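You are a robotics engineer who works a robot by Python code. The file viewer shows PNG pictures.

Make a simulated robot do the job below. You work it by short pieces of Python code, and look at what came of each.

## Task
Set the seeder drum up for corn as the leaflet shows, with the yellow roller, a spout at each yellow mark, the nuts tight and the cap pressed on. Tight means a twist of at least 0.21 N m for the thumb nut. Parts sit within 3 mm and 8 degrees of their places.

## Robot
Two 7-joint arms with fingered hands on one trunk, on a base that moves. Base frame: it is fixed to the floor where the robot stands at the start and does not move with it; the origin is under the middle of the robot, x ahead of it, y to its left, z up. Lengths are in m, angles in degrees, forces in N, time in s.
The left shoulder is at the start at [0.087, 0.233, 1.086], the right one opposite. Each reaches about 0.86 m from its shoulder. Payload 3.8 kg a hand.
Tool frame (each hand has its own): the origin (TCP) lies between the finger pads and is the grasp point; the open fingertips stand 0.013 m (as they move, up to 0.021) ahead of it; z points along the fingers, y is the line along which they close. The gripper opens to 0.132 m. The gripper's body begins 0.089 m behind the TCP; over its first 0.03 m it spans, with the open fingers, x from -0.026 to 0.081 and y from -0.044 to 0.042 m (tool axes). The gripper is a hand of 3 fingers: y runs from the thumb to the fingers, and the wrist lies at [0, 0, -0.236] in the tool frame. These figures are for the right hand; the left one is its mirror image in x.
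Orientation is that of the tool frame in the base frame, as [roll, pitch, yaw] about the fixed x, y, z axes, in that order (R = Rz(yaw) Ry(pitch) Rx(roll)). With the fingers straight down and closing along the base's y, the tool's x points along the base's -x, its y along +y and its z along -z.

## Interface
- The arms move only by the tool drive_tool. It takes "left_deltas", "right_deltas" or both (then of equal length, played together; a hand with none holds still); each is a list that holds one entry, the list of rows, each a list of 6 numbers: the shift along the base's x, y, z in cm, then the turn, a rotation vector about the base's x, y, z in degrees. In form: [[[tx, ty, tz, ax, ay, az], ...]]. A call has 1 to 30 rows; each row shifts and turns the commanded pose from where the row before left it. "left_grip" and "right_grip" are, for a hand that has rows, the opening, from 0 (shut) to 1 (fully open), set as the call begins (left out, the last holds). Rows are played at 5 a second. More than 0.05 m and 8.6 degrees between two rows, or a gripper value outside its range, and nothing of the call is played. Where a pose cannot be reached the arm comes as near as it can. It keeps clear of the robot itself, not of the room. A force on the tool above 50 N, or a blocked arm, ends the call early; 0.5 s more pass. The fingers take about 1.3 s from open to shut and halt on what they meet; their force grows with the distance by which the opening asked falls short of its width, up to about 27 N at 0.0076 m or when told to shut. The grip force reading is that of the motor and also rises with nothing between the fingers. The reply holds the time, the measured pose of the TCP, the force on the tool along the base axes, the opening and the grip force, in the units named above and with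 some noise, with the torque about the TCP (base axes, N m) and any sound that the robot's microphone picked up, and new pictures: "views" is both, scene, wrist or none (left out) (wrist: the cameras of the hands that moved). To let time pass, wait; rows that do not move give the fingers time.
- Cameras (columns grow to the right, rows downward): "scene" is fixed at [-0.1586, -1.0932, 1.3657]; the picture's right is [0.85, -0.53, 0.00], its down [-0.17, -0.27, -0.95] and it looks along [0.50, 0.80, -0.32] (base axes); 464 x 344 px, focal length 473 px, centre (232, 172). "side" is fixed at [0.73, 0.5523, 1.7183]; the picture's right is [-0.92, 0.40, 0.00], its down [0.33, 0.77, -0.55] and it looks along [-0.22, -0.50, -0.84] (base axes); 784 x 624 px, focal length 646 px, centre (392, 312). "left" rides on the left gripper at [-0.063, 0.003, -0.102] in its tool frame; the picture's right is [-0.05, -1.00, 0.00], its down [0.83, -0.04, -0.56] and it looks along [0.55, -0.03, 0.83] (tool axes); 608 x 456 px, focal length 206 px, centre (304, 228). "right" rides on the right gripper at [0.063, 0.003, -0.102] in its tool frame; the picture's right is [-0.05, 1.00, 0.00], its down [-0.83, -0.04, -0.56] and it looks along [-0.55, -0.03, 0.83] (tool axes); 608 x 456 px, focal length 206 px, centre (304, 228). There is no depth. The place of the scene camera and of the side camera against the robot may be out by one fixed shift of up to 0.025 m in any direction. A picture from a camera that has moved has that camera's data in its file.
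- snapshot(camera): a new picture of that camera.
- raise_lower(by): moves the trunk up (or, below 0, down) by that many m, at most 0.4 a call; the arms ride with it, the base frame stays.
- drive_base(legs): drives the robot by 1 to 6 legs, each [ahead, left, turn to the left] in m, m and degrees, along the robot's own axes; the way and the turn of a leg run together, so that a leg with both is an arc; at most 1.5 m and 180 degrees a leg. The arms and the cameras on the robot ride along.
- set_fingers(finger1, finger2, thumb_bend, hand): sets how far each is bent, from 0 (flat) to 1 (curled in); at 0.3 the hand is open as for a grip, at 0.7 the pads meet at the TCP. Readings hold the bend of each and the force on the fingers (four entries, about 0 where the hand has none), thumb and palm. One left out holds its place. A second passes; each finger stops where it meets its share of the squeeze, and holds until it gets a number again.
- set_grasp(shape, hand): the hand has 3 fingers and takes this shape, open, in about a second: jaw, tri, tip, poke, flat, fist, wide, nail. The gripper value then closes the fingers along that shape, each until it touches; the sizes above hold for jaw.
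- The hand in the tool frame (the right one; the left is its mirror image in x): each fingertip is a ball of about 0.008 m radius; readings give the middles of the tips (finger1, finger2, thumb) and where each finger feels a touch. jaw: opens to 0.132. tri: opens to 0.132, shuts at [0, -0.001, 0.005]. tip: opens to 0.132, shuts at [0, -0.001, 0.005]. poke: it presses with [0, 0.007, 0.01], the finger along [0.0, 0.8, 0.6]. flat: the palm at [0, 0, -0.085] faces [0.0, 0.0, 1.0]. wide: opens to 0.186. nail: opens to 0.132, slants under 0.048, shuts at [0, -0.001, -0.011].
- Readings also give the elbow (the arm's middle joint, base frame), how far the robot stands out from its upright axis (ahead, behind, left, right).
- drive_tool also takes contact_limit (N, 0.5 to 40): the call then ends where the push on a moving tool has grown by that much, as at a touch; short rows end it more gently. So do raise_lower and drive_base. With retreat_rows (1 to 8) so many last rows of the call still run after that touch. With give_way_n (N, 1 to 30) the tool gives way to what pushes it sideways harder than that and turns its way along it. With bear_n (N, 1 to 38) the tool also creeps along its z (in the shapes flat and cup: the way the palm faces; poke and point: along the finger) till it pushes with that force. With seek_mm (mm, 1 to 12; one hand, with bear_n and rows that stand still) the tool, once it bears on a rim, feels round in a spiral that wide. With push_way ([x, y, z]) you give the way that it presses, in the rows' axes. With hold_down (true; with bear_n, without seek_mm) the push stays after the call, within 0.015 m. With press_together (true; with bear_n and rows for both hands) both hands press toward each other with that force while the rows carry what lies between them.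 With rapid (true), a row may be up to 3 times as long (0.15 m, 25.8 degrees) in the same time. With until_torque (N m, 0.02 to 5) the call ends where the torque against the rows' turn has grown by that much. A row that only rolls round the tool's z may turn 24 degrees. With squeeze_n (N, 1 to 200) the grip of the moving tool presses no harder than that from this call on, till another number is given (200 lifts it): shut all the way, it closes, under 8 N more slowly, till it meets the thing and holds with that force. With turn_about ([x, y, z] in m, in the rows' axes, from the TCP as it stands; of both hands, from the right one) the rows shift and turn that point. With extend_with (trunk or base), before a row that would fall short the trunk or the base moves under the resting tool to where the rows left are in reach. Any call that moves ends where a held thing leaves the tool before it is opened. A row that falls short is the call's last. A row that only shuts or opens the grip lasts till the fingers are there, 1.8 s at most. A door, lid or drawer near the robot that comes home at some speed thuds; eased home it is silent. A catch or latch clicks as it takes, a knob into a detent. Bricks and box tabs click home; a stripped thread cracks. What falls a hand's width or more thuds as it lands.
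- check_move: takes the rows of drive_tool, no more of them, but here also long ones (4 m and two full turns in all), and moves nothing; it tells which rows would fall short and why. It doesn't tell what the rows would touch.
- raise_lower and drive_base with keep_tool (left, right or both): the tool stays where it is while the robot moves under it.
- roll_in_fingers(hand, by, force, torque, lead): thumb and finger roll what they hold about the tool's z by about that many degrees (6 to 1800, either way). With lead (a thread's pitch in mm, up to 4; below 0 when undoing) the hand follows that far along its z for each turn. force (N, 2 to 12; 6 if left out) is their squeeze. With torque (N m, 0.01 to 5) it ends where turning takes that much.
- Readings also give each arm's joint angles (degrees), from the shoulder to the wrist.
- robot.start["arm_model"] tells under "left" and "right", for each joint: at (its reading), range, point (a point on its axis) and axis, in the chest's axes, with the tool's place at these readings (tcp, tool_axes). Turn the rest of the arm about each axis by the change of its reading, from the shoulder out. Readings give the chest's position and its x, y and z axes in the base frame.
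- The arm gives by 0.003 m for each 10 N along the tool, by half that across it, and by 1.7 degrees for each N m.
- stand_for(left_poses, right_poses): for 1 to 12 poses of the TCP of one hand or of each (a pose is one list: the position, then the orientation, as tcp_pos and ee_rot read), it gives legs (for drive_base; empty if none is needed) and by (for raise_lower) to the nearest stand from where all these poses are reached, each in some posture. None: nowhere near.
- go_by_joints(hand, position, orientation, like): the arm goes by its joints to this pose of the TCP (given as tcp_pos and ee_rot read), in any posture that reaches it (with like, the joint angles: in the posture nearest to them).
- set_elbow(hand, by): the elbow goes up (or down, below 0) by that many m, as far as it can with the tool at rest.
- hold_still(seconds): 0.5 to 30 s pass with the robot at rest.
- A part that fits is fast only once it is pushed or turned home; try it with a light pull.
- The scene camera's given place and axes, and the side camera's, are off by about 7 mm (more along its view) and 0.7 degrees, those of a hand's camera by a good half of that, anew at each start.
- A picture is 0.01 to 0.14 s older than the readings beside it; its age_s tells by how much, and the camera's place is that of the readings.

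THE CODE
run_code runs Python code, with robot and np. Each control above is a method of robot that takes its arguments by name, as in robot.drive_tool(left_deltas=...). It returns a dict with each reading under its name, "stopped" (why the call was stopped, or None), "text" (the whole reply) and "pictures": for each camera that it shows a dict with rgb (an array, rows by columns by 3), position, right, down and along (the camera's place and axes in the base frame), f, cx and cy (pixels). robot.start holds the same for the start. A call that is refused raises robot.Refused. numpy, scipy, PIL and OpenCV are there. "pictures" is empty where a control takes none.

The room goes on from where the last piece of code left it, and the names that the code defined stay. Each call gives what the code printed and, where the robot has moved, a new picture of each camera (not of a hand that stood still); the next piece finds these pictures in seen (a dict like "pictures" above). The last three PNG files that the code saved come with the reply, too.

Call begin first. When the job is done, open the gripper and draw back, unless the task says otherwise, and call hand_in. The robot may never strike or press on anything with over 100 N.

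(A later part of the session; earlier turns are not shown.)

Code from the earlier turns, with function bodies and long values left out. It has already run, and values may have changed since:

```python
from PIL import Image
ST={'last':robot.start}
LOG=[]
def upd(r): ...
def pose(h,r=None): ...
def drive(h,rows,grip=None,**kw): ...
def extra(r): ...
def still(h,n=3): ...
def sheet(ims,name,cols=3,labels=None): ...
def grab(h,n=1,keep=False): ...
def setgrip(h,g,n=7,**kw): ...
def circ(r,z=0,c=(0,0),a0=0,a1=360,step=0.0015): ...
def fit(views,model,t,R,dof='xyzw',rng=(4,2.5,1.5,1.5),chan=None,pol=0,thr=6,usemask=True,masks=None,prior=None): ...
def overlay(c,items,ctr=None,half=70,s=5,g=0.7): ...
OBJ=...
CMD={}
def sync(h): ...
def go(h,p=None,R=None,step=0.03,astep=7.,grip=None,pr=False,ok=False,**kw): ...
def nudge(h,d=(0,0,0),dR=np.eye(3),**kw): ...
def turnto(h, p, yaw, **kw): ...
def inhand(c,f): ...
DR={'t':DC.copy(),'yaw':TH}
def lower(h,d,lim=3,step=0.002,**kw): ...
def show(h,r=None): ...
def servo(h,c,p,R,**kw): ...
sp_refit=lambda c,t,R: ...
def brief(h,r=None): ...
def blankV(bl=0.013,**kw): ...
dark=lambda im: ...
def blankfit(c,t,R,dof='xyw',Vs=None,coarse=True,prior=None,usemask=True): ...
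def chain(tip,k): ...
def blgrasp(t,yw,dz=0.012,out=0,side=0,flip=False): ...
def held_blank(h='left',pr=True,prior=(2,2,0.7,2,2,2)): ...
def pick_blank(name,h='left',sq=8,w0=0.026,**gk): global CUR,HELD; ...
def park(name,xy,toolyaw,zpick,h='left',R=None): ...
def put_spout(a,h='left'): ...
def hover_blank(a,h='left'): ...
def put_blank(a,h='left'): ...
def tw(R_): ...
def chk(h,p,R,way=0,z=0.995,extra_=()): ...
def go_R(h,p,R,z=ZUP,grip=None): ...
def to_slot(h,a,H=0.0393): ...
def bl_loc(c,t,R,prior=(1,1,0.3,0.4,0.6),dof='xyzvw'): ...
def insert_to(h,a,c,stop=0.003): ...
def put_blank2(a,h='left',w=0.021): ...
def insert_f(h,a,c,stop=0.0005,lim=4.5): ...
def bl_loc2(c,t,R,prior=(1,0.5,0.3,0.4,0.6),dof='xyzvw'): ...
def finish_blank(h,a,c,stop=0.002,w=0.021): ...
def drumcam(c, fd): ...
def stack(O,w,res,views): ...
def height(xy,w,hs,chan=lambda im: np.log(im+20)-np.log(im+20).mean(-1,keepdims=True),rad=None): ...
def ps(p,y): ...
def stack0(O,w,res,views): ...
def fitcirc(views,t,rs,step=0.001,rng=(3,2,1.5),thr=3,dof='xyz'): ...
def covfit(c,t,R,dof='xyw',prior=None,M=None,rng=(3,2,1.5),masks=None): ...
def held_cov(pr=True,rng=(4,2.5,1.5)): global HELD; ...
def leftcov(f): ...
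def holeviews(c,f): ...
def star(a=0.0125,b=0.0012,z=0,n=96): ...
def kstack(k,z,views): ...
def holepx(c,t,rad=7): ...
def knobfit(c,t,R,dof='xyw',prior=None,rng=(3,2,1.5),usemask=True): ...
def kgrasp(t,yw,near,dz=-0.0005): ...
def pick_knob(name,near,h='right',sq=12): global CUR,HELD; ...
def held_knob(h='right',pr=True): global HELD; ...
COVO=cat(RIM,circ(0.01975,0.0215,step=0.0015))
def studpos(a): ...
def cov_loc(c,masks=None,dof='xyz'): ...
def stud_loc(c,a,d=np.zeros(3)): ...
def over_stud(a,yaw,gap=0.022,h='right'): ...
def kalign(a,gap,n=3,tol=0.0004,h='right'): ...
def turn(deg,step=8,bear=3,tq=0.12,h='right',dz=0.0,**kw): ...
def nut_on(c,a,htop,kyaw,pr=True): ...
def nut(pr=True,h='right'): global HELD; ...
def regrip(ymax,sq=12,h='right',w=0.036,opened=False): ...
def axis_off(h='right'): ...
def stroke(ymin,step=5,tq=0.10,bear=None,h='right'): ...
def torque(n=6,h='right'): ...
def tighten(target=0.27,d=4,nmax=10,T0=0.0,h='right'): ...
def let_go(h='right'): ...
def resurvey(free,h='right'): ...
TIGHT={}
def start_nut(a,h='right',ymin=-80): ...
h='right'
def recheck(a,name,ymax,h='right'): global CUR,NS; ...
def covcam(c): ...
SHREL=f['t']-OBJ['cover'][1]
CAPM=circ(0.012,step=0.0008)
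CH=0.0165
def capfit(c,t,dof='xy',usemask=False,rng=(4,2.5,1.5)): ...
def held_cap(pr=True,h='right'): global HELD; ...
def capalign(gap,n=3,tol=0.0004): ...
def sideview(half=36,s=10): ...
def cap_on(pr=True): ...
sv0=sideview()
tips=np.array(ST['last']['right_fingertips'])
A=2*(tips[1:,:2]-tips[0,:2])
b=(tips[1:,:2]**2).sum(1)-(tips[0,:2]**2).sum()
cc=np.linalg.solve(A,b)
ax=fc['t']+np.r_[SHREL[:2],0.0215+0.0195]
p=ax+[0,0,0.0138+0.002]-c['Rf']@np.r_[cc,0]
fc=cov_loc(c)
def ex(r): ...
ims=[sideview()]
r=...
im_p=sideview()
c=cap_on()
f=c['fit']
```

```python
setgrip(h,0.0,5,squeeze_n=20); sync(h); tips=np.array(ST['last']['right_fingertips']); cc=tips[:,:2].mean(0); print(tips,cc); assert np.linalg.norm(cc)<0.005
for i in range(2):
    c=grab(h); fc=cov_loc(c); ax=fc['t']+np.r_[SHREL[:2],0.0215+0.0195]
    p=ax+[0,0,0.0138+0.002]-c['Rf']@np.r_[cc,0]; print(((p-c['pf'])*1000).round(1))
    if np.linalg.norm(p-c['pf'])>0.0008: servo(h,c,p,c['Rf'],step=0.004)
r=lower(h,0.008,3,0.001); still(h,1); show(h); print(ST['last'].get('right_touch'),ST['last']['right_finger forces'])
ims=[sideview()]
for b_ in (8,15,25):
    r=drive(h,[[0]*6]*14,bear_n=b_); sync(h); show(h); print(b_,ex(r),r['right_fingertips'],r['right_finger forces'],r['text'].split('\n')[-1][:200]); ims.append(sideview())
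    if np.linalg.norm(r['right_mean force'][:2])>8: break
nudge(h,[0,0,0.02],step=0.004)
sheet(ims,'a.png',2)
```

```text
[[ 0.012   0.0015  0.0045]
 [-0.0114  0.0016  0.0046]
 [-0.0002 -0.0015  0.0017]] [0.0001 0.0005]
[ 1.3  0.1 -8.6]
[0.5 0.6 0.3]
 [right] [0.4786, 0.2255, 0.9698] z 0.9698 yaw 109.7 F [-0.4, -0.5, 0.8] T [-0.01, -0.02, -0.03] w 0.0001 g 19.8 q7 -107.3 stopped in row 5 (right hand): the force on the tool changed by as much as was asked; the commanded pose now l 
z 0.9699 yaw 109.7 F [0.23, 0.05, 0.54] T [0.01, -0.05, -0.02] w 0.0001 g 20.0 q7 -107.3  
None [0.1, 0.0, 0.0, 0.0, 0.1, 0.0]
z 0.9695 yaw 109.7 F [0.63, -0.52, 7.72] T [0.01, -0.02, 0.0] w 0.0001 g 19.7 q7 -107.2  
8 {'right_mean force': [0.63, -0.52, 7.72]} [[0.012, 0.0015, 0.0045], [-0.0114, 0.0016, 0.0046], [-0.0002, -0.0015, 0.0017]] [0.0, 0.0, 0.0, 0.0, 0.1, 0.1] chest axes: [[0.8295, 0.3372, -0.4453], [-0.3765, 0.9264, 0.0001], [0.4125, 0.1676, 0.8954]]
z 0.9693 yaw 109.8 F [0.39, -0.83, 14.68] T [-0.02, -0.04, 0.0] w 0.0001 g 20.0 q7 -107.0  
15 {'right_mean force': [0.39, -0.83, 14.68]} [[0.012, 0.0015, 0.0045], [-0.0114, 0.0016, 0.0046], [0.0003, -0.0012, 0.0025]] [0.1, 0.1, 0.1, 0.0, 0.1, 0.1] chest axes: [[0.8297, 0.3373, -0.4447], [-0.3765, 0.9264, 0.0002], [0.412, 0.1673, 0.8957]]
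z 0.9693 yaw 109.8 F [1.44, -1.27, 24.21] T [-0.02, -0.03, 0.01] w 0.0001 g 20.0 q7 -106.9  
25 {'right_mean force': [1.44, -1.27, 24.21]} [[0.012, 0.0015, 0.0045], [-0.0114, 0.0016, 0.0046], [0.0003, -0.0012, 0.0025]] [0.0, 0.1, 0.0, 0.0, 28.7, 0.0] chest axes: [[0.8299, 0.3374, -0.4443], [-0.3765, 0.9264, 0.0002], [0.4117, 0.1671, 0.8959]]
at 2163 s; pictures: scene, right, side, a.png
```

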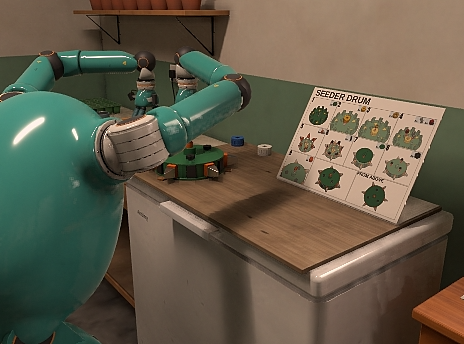

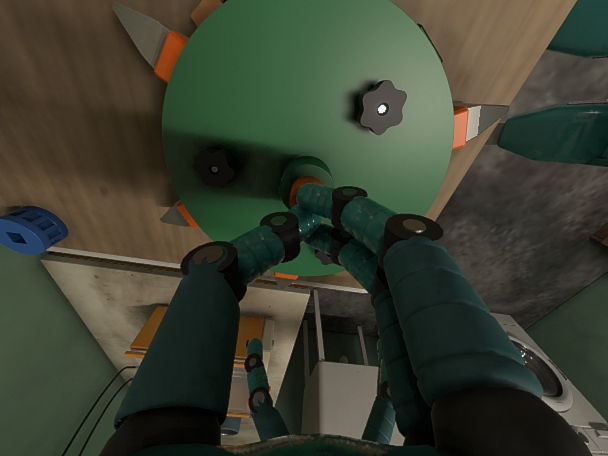

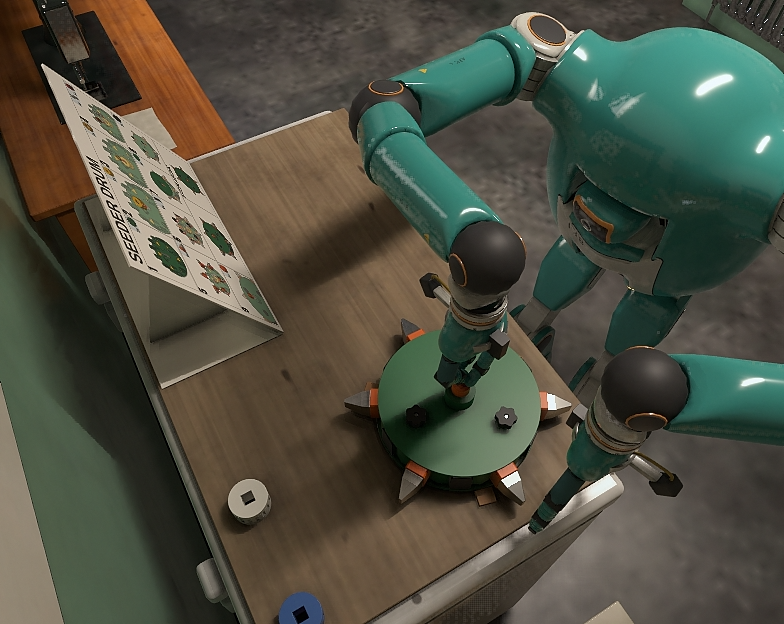

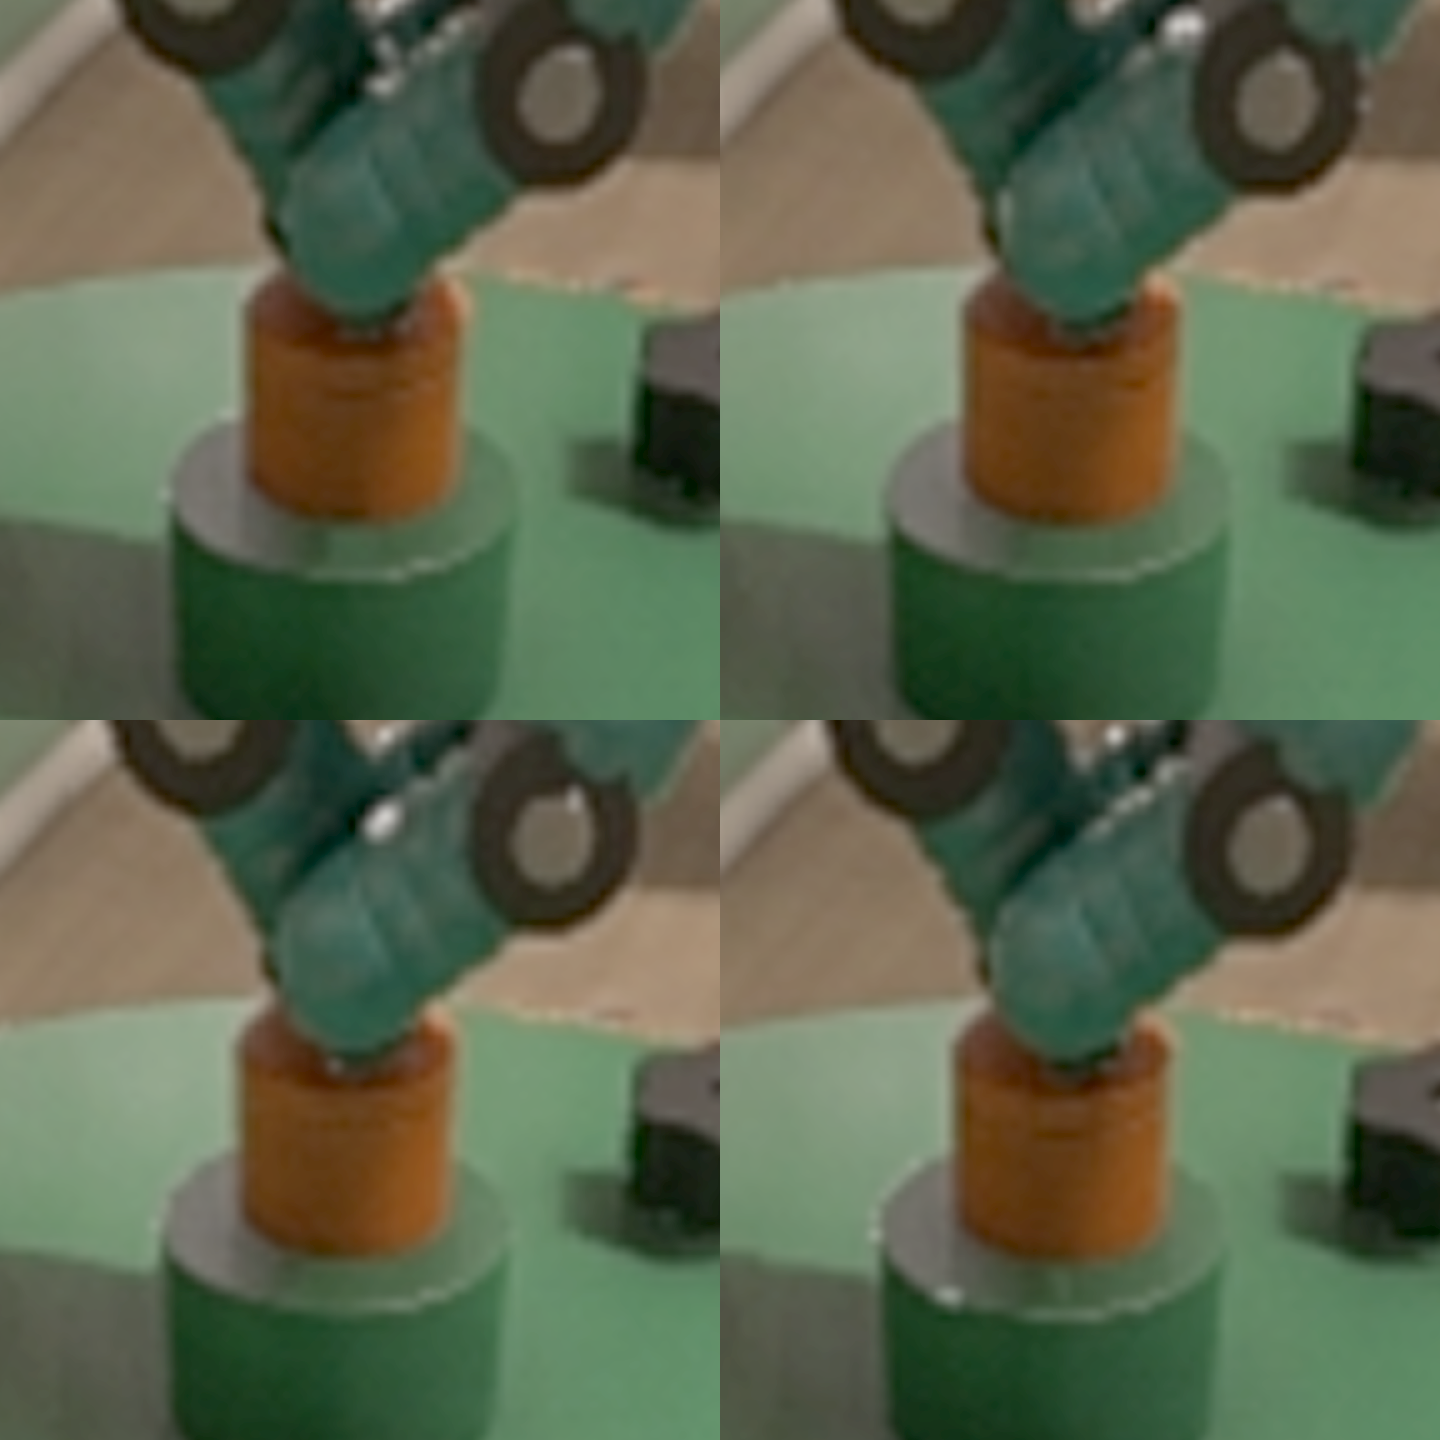

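```python
keys={}
for l in LOG:
    for k in l: keys.setdefault(k,[]).append(l.get('time_s'))
print({k:(len(v),v[-1]) for k,v in keys.items() if len(v)<len(LOG)*0.5 and not k.startswith('stopped in row')})
print([(l.get('time_s'),ln) for l in LOG for ln in l.get('text','').split('\n') if any(w in ln.lower() for w in ('sound','click','thud','crack','heard','microphone'))])
setgrip(h,0.036/0.132,4); sync(h)
c=cap_on(); f=c['fit']; p=f['t']-c['Rf']@np.array([0.0003,0.002,0.001])
r=servo(h,c,p,c['Rf'],step=0.004,contact_limit=3); c=cap_on(); f=c['fit']; print(inhand(c,f)[0]); HELD=inhand(c,f)
r=drive(h,[[0]*6]*7,0.0,squeeze_n=12); sync(h); show(h); print(r[h+'_finger forces']); ims=[sideview()]
r=nudge(h,[0,0,0.004],step=0.0005,contact_limit=3); still(h,1); show(h); ims.append(sideview())
sheet(ims,'a.png',2)
```

```text
{"right joints allow a turn about the tool's z of": (785, 2163.4), 'right hand out of reach, approached as far as the arm can': (3, 7.1), "left joints allow a turn about the tool's z of": (511, 2101.9), 'left_touch': (506, 1040.2), 'right_touch': (658, 2161.6), 'heard': (1, 2113.6)}
[(2113.6, 'heard: snap')]
 cap shoulder over hub 15.8 off [-0.1  0.5] 84 88
 cap shoulder over hub 16.1 off [-0.   0.4] 82 92
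[0.0006 0.0009 0.0002]
z 0.9520 yaw 109.8 F [0.21, 0.33, 0.26] T [-0.02, -0.01, 0.02] w 0.0148 g 9.0 q7 -106.9  
[4.6, 3.5, 0.0, 0.1, 8.7, 0.1]
 [right] [0.4807, 0.2287, 0.952] z 0.9520 yaw 109.8 F [-1.8, -0.4, 0.1] T [0.0, 0.01, -0.01] w 0.0159 g 9.5 q7 -106.9 stopped in row 5 (right hand): the force on the tool changed by as much as was asked; the commanded pose now l 
z 0.9520 yaw 109.8 F [-0.74, -0.78, -0.36] T [-0.01, -0.04, -0.01] w 0.0159 g 9.1 q7 -106.9
at 2175 s; pictures: scene, right, side, a.png
```

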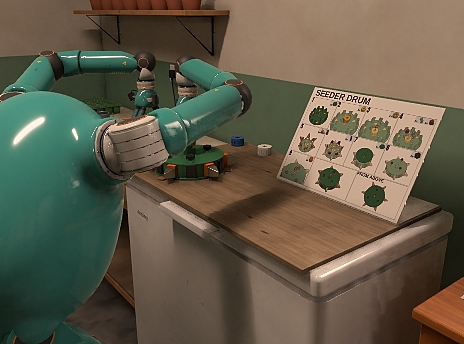

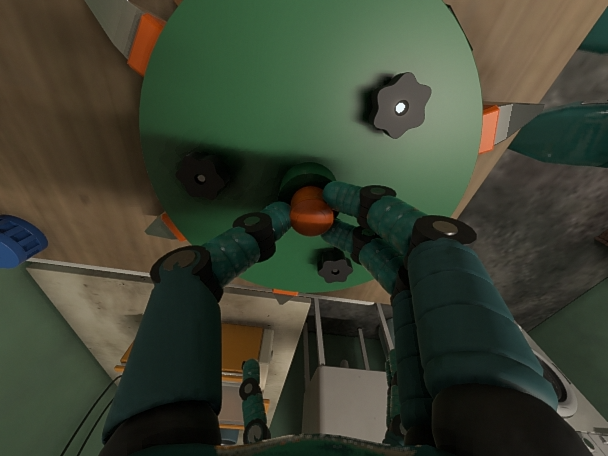

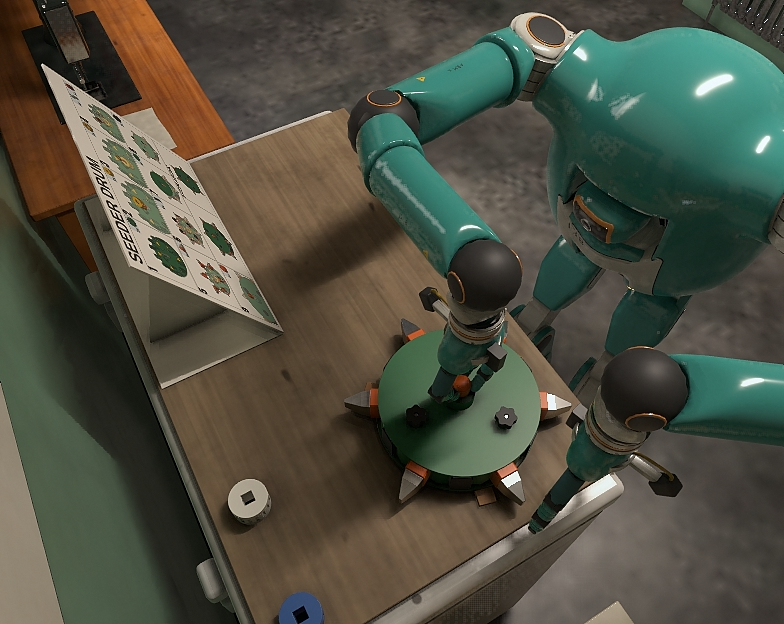

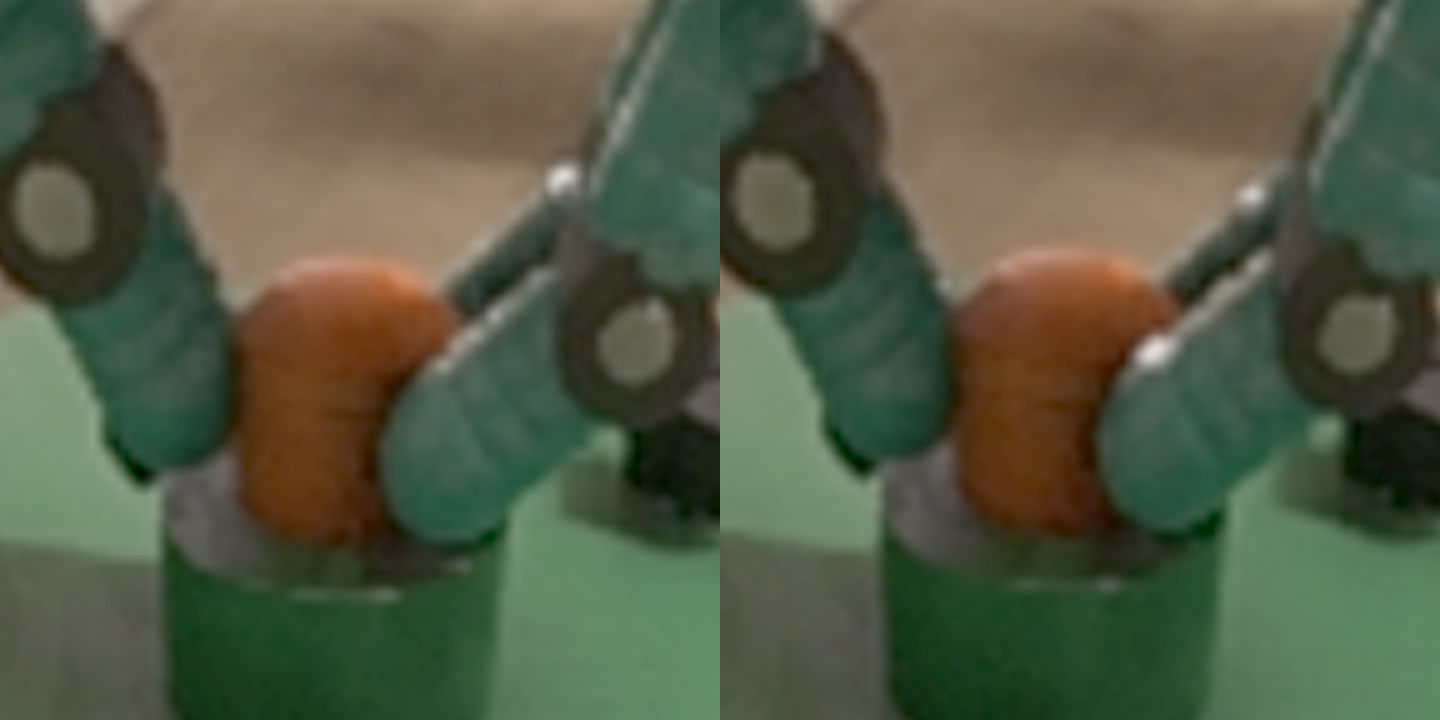

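```python
z0=pose(h)[0][2]
for i in range(4):
    nudge(h,[0,0,0.001]); still(h,1); F=ST['last']['right_mean force']; print((pose(h)[0][2]-z0)*1000,F)
    if F[2]<-2: break
im1=sideview()
nudge(h,[0,0,-0.001*(i+1)]); r=drive(h,[[0]*6]*6,bear_n=4); sync(h); show(h)
setgrip(h,0.04/0.132,4); sync(h); nudge(h,[0,0,0.028],step=0.008); c=cap_on()
sheet([im1,sideview()],'a.png',2)
print([(l.get('time_s'),l['heard']) for l in LOG if 'heard' in l])
```

```text
0.200000000000089 [-0.18, -0.12, -1.61]
1.2000000000000899 [-0.72, -0.07, -3.68]
z 0.9513 yaw 109.8 F [2.15, -1.9, 3.24] T [-0.04, 0.0, 0.02] w 0.0153 g 12.3 q7 -106.7  
 cap shoulder over hub 16.3 off [-0.1  0.1] 78 90
[(2113.6, 'snap')]
at 2185 s; pictures: scene, right, side, a.png
```

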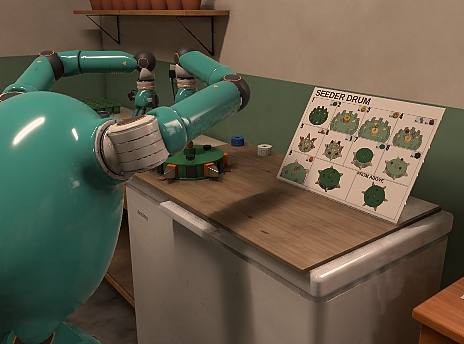

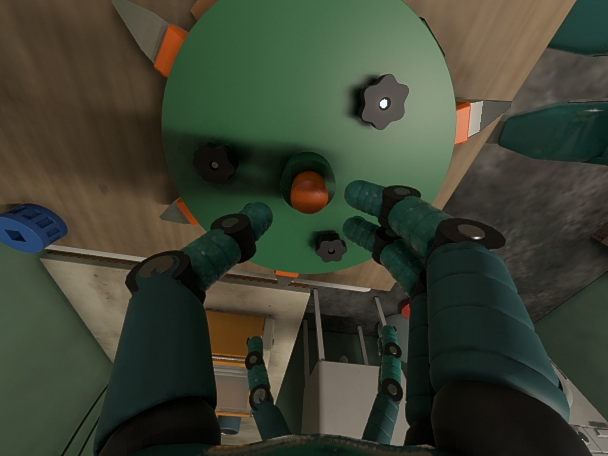

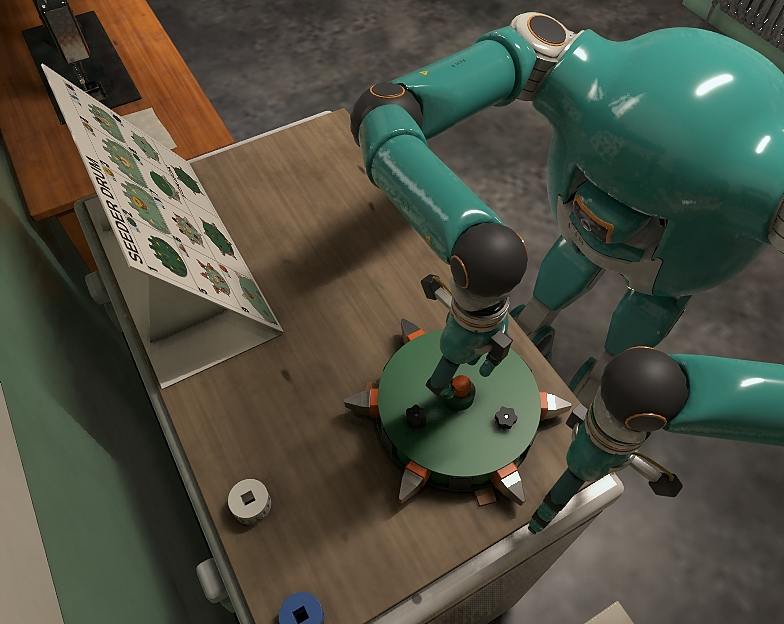

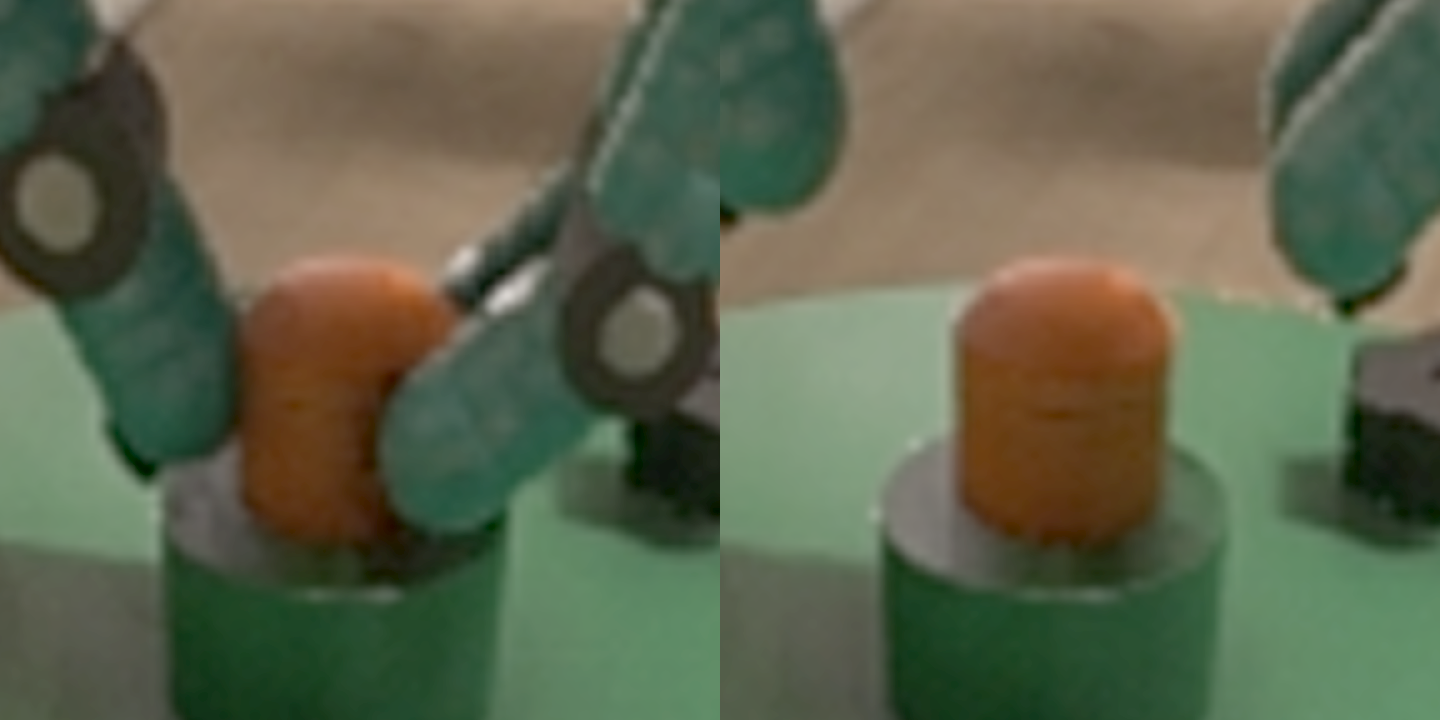

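```python
go(h,np.r_[CMD[h][0][:2],1.0],grip=1.0)
sync('left'); go('left',[0.41,0.395,1.05]); go('left',[0.25,0.44,1.08])
turnto(h,np.r_[DR['t'][:2]+[0.02,0.0],1.01],6.3); c=grab(h); cfin=c
for a in (0,120,240):
    f=nut_on(c,a,0.0155,TIGHT[a]); print('   was',TIGHT[a])
its=[(circ(0.0235),OBJ[k][1],np.eye(3)) for k in ('white','blue')]
Image.fromarray(overlay(c,its+[(COVO,cov_loc(c)['t'],np.eye(3))],ctr=(304,190),half=190,s=3)).save('a.png')
print(cov_loc(c)['t']-OBJ['cover'][1])
go(h,[0.46,0.1,1.08]); go(h,[0.42,-0.16,1.08]); r=upd(robot.hold_still(seconds=2)); print(extra(r),r['left_width'],r['right_width'])
```

```text
nut top over cover 14.5 off axis [-0.1 -0.5] yaw 6.5 n 107 125 0.27 in hand [-49.8   1.5  79.6] cover d [ 1.5 -0.9 -0.3]
   was 6.49
 nut top over cover 15.3 off axis [0.1 0.5] yaw 24.8 n 86 101 0.17 in hand [51.2 61.8 78.5] cover d [ 1.5 -0.9 -0.3]
   was 24.5
 nut top over cover 14.8 off axis [-0.3 -0.1] yaw 49.1 n 93 108 0.21 in hand [ 53.2 -55.6  79.7] cover d [ 1.5 -0.9 -0.3]
   was 49.1
[ 0.0015 -0.0009 -0.0003]
{'left_mean force': [0.03, 0.17, -0.06], 'right_mean force': [-0.13, -0.07, -0.11]} 0.1308 0.1313
at 2198 s; pictures: scene, right, left, side, a.png
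```

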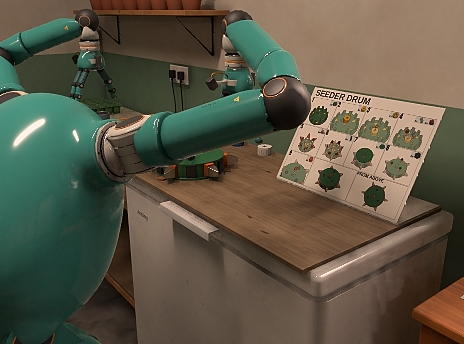

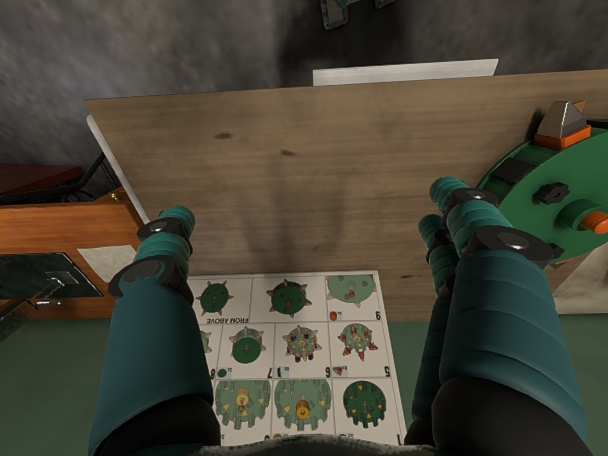

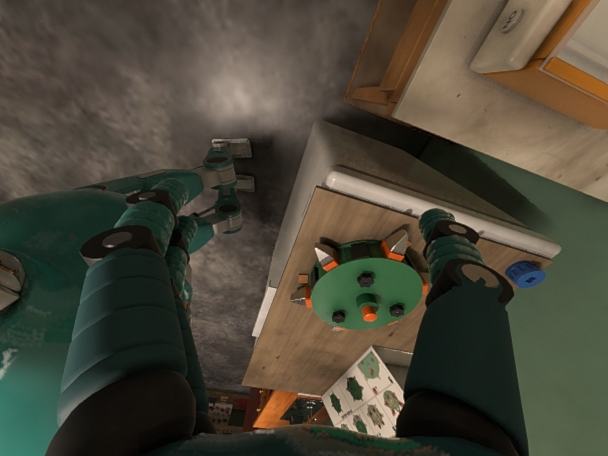

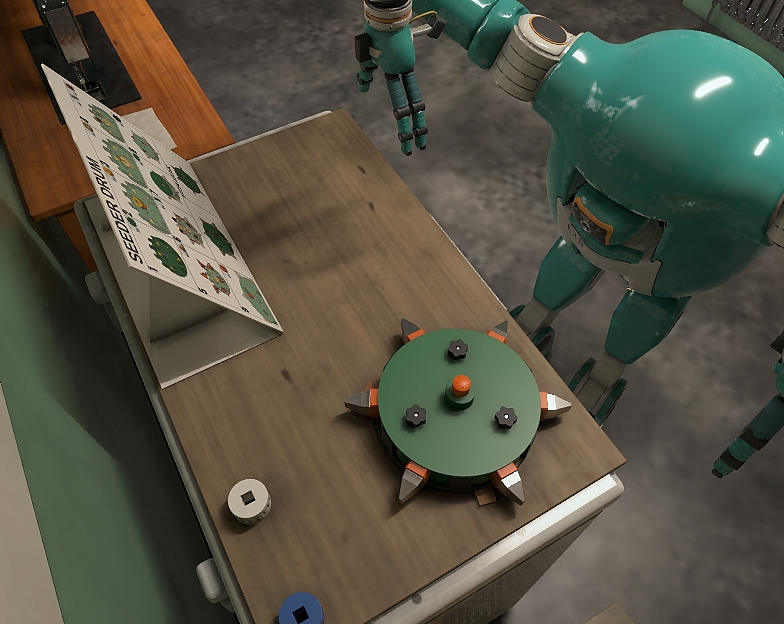

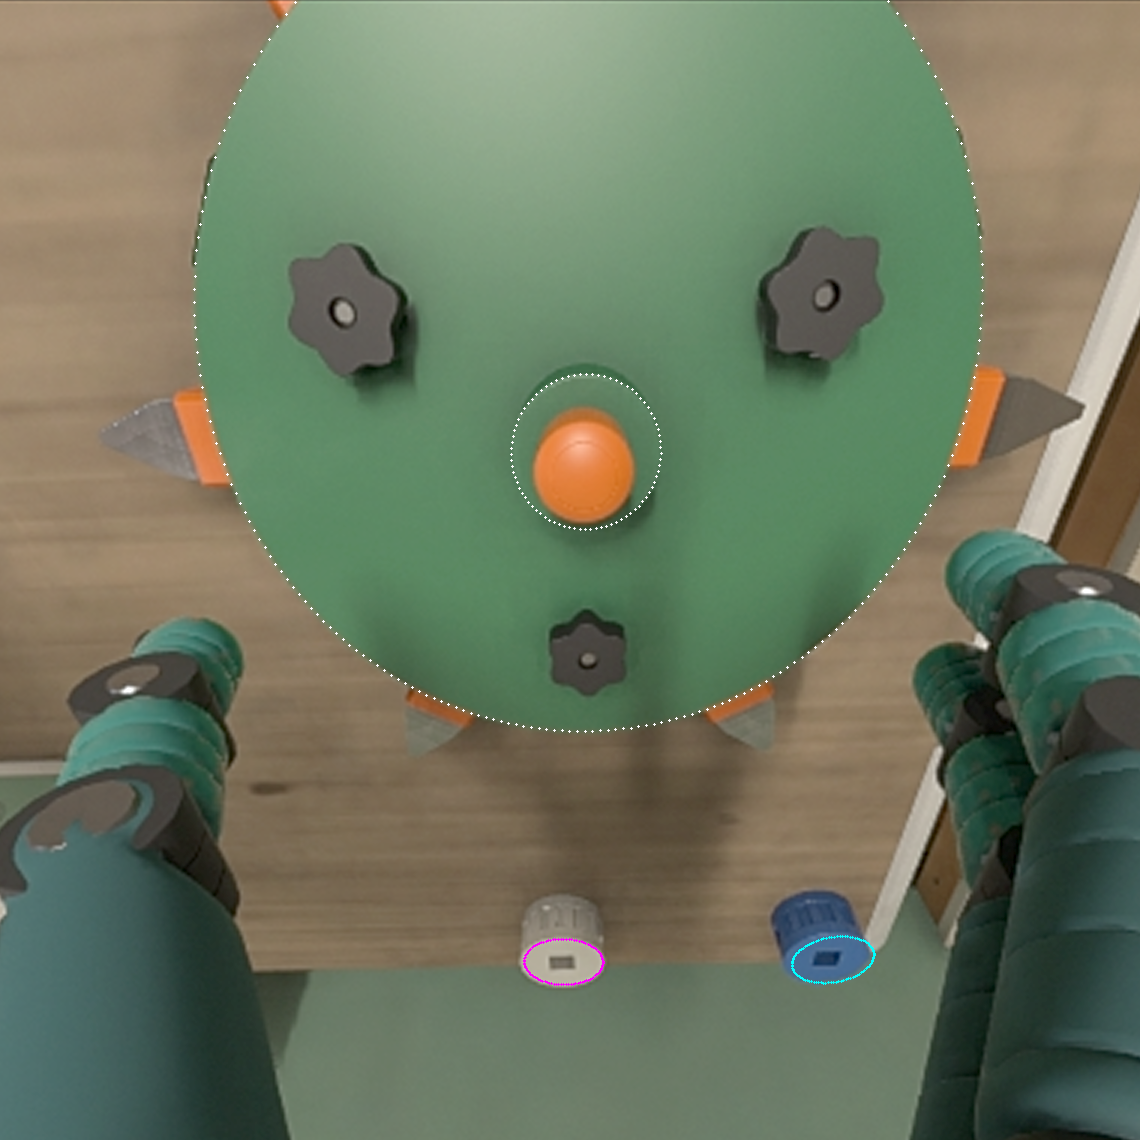

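Request:
hand_in()

```text
Handed in.
```

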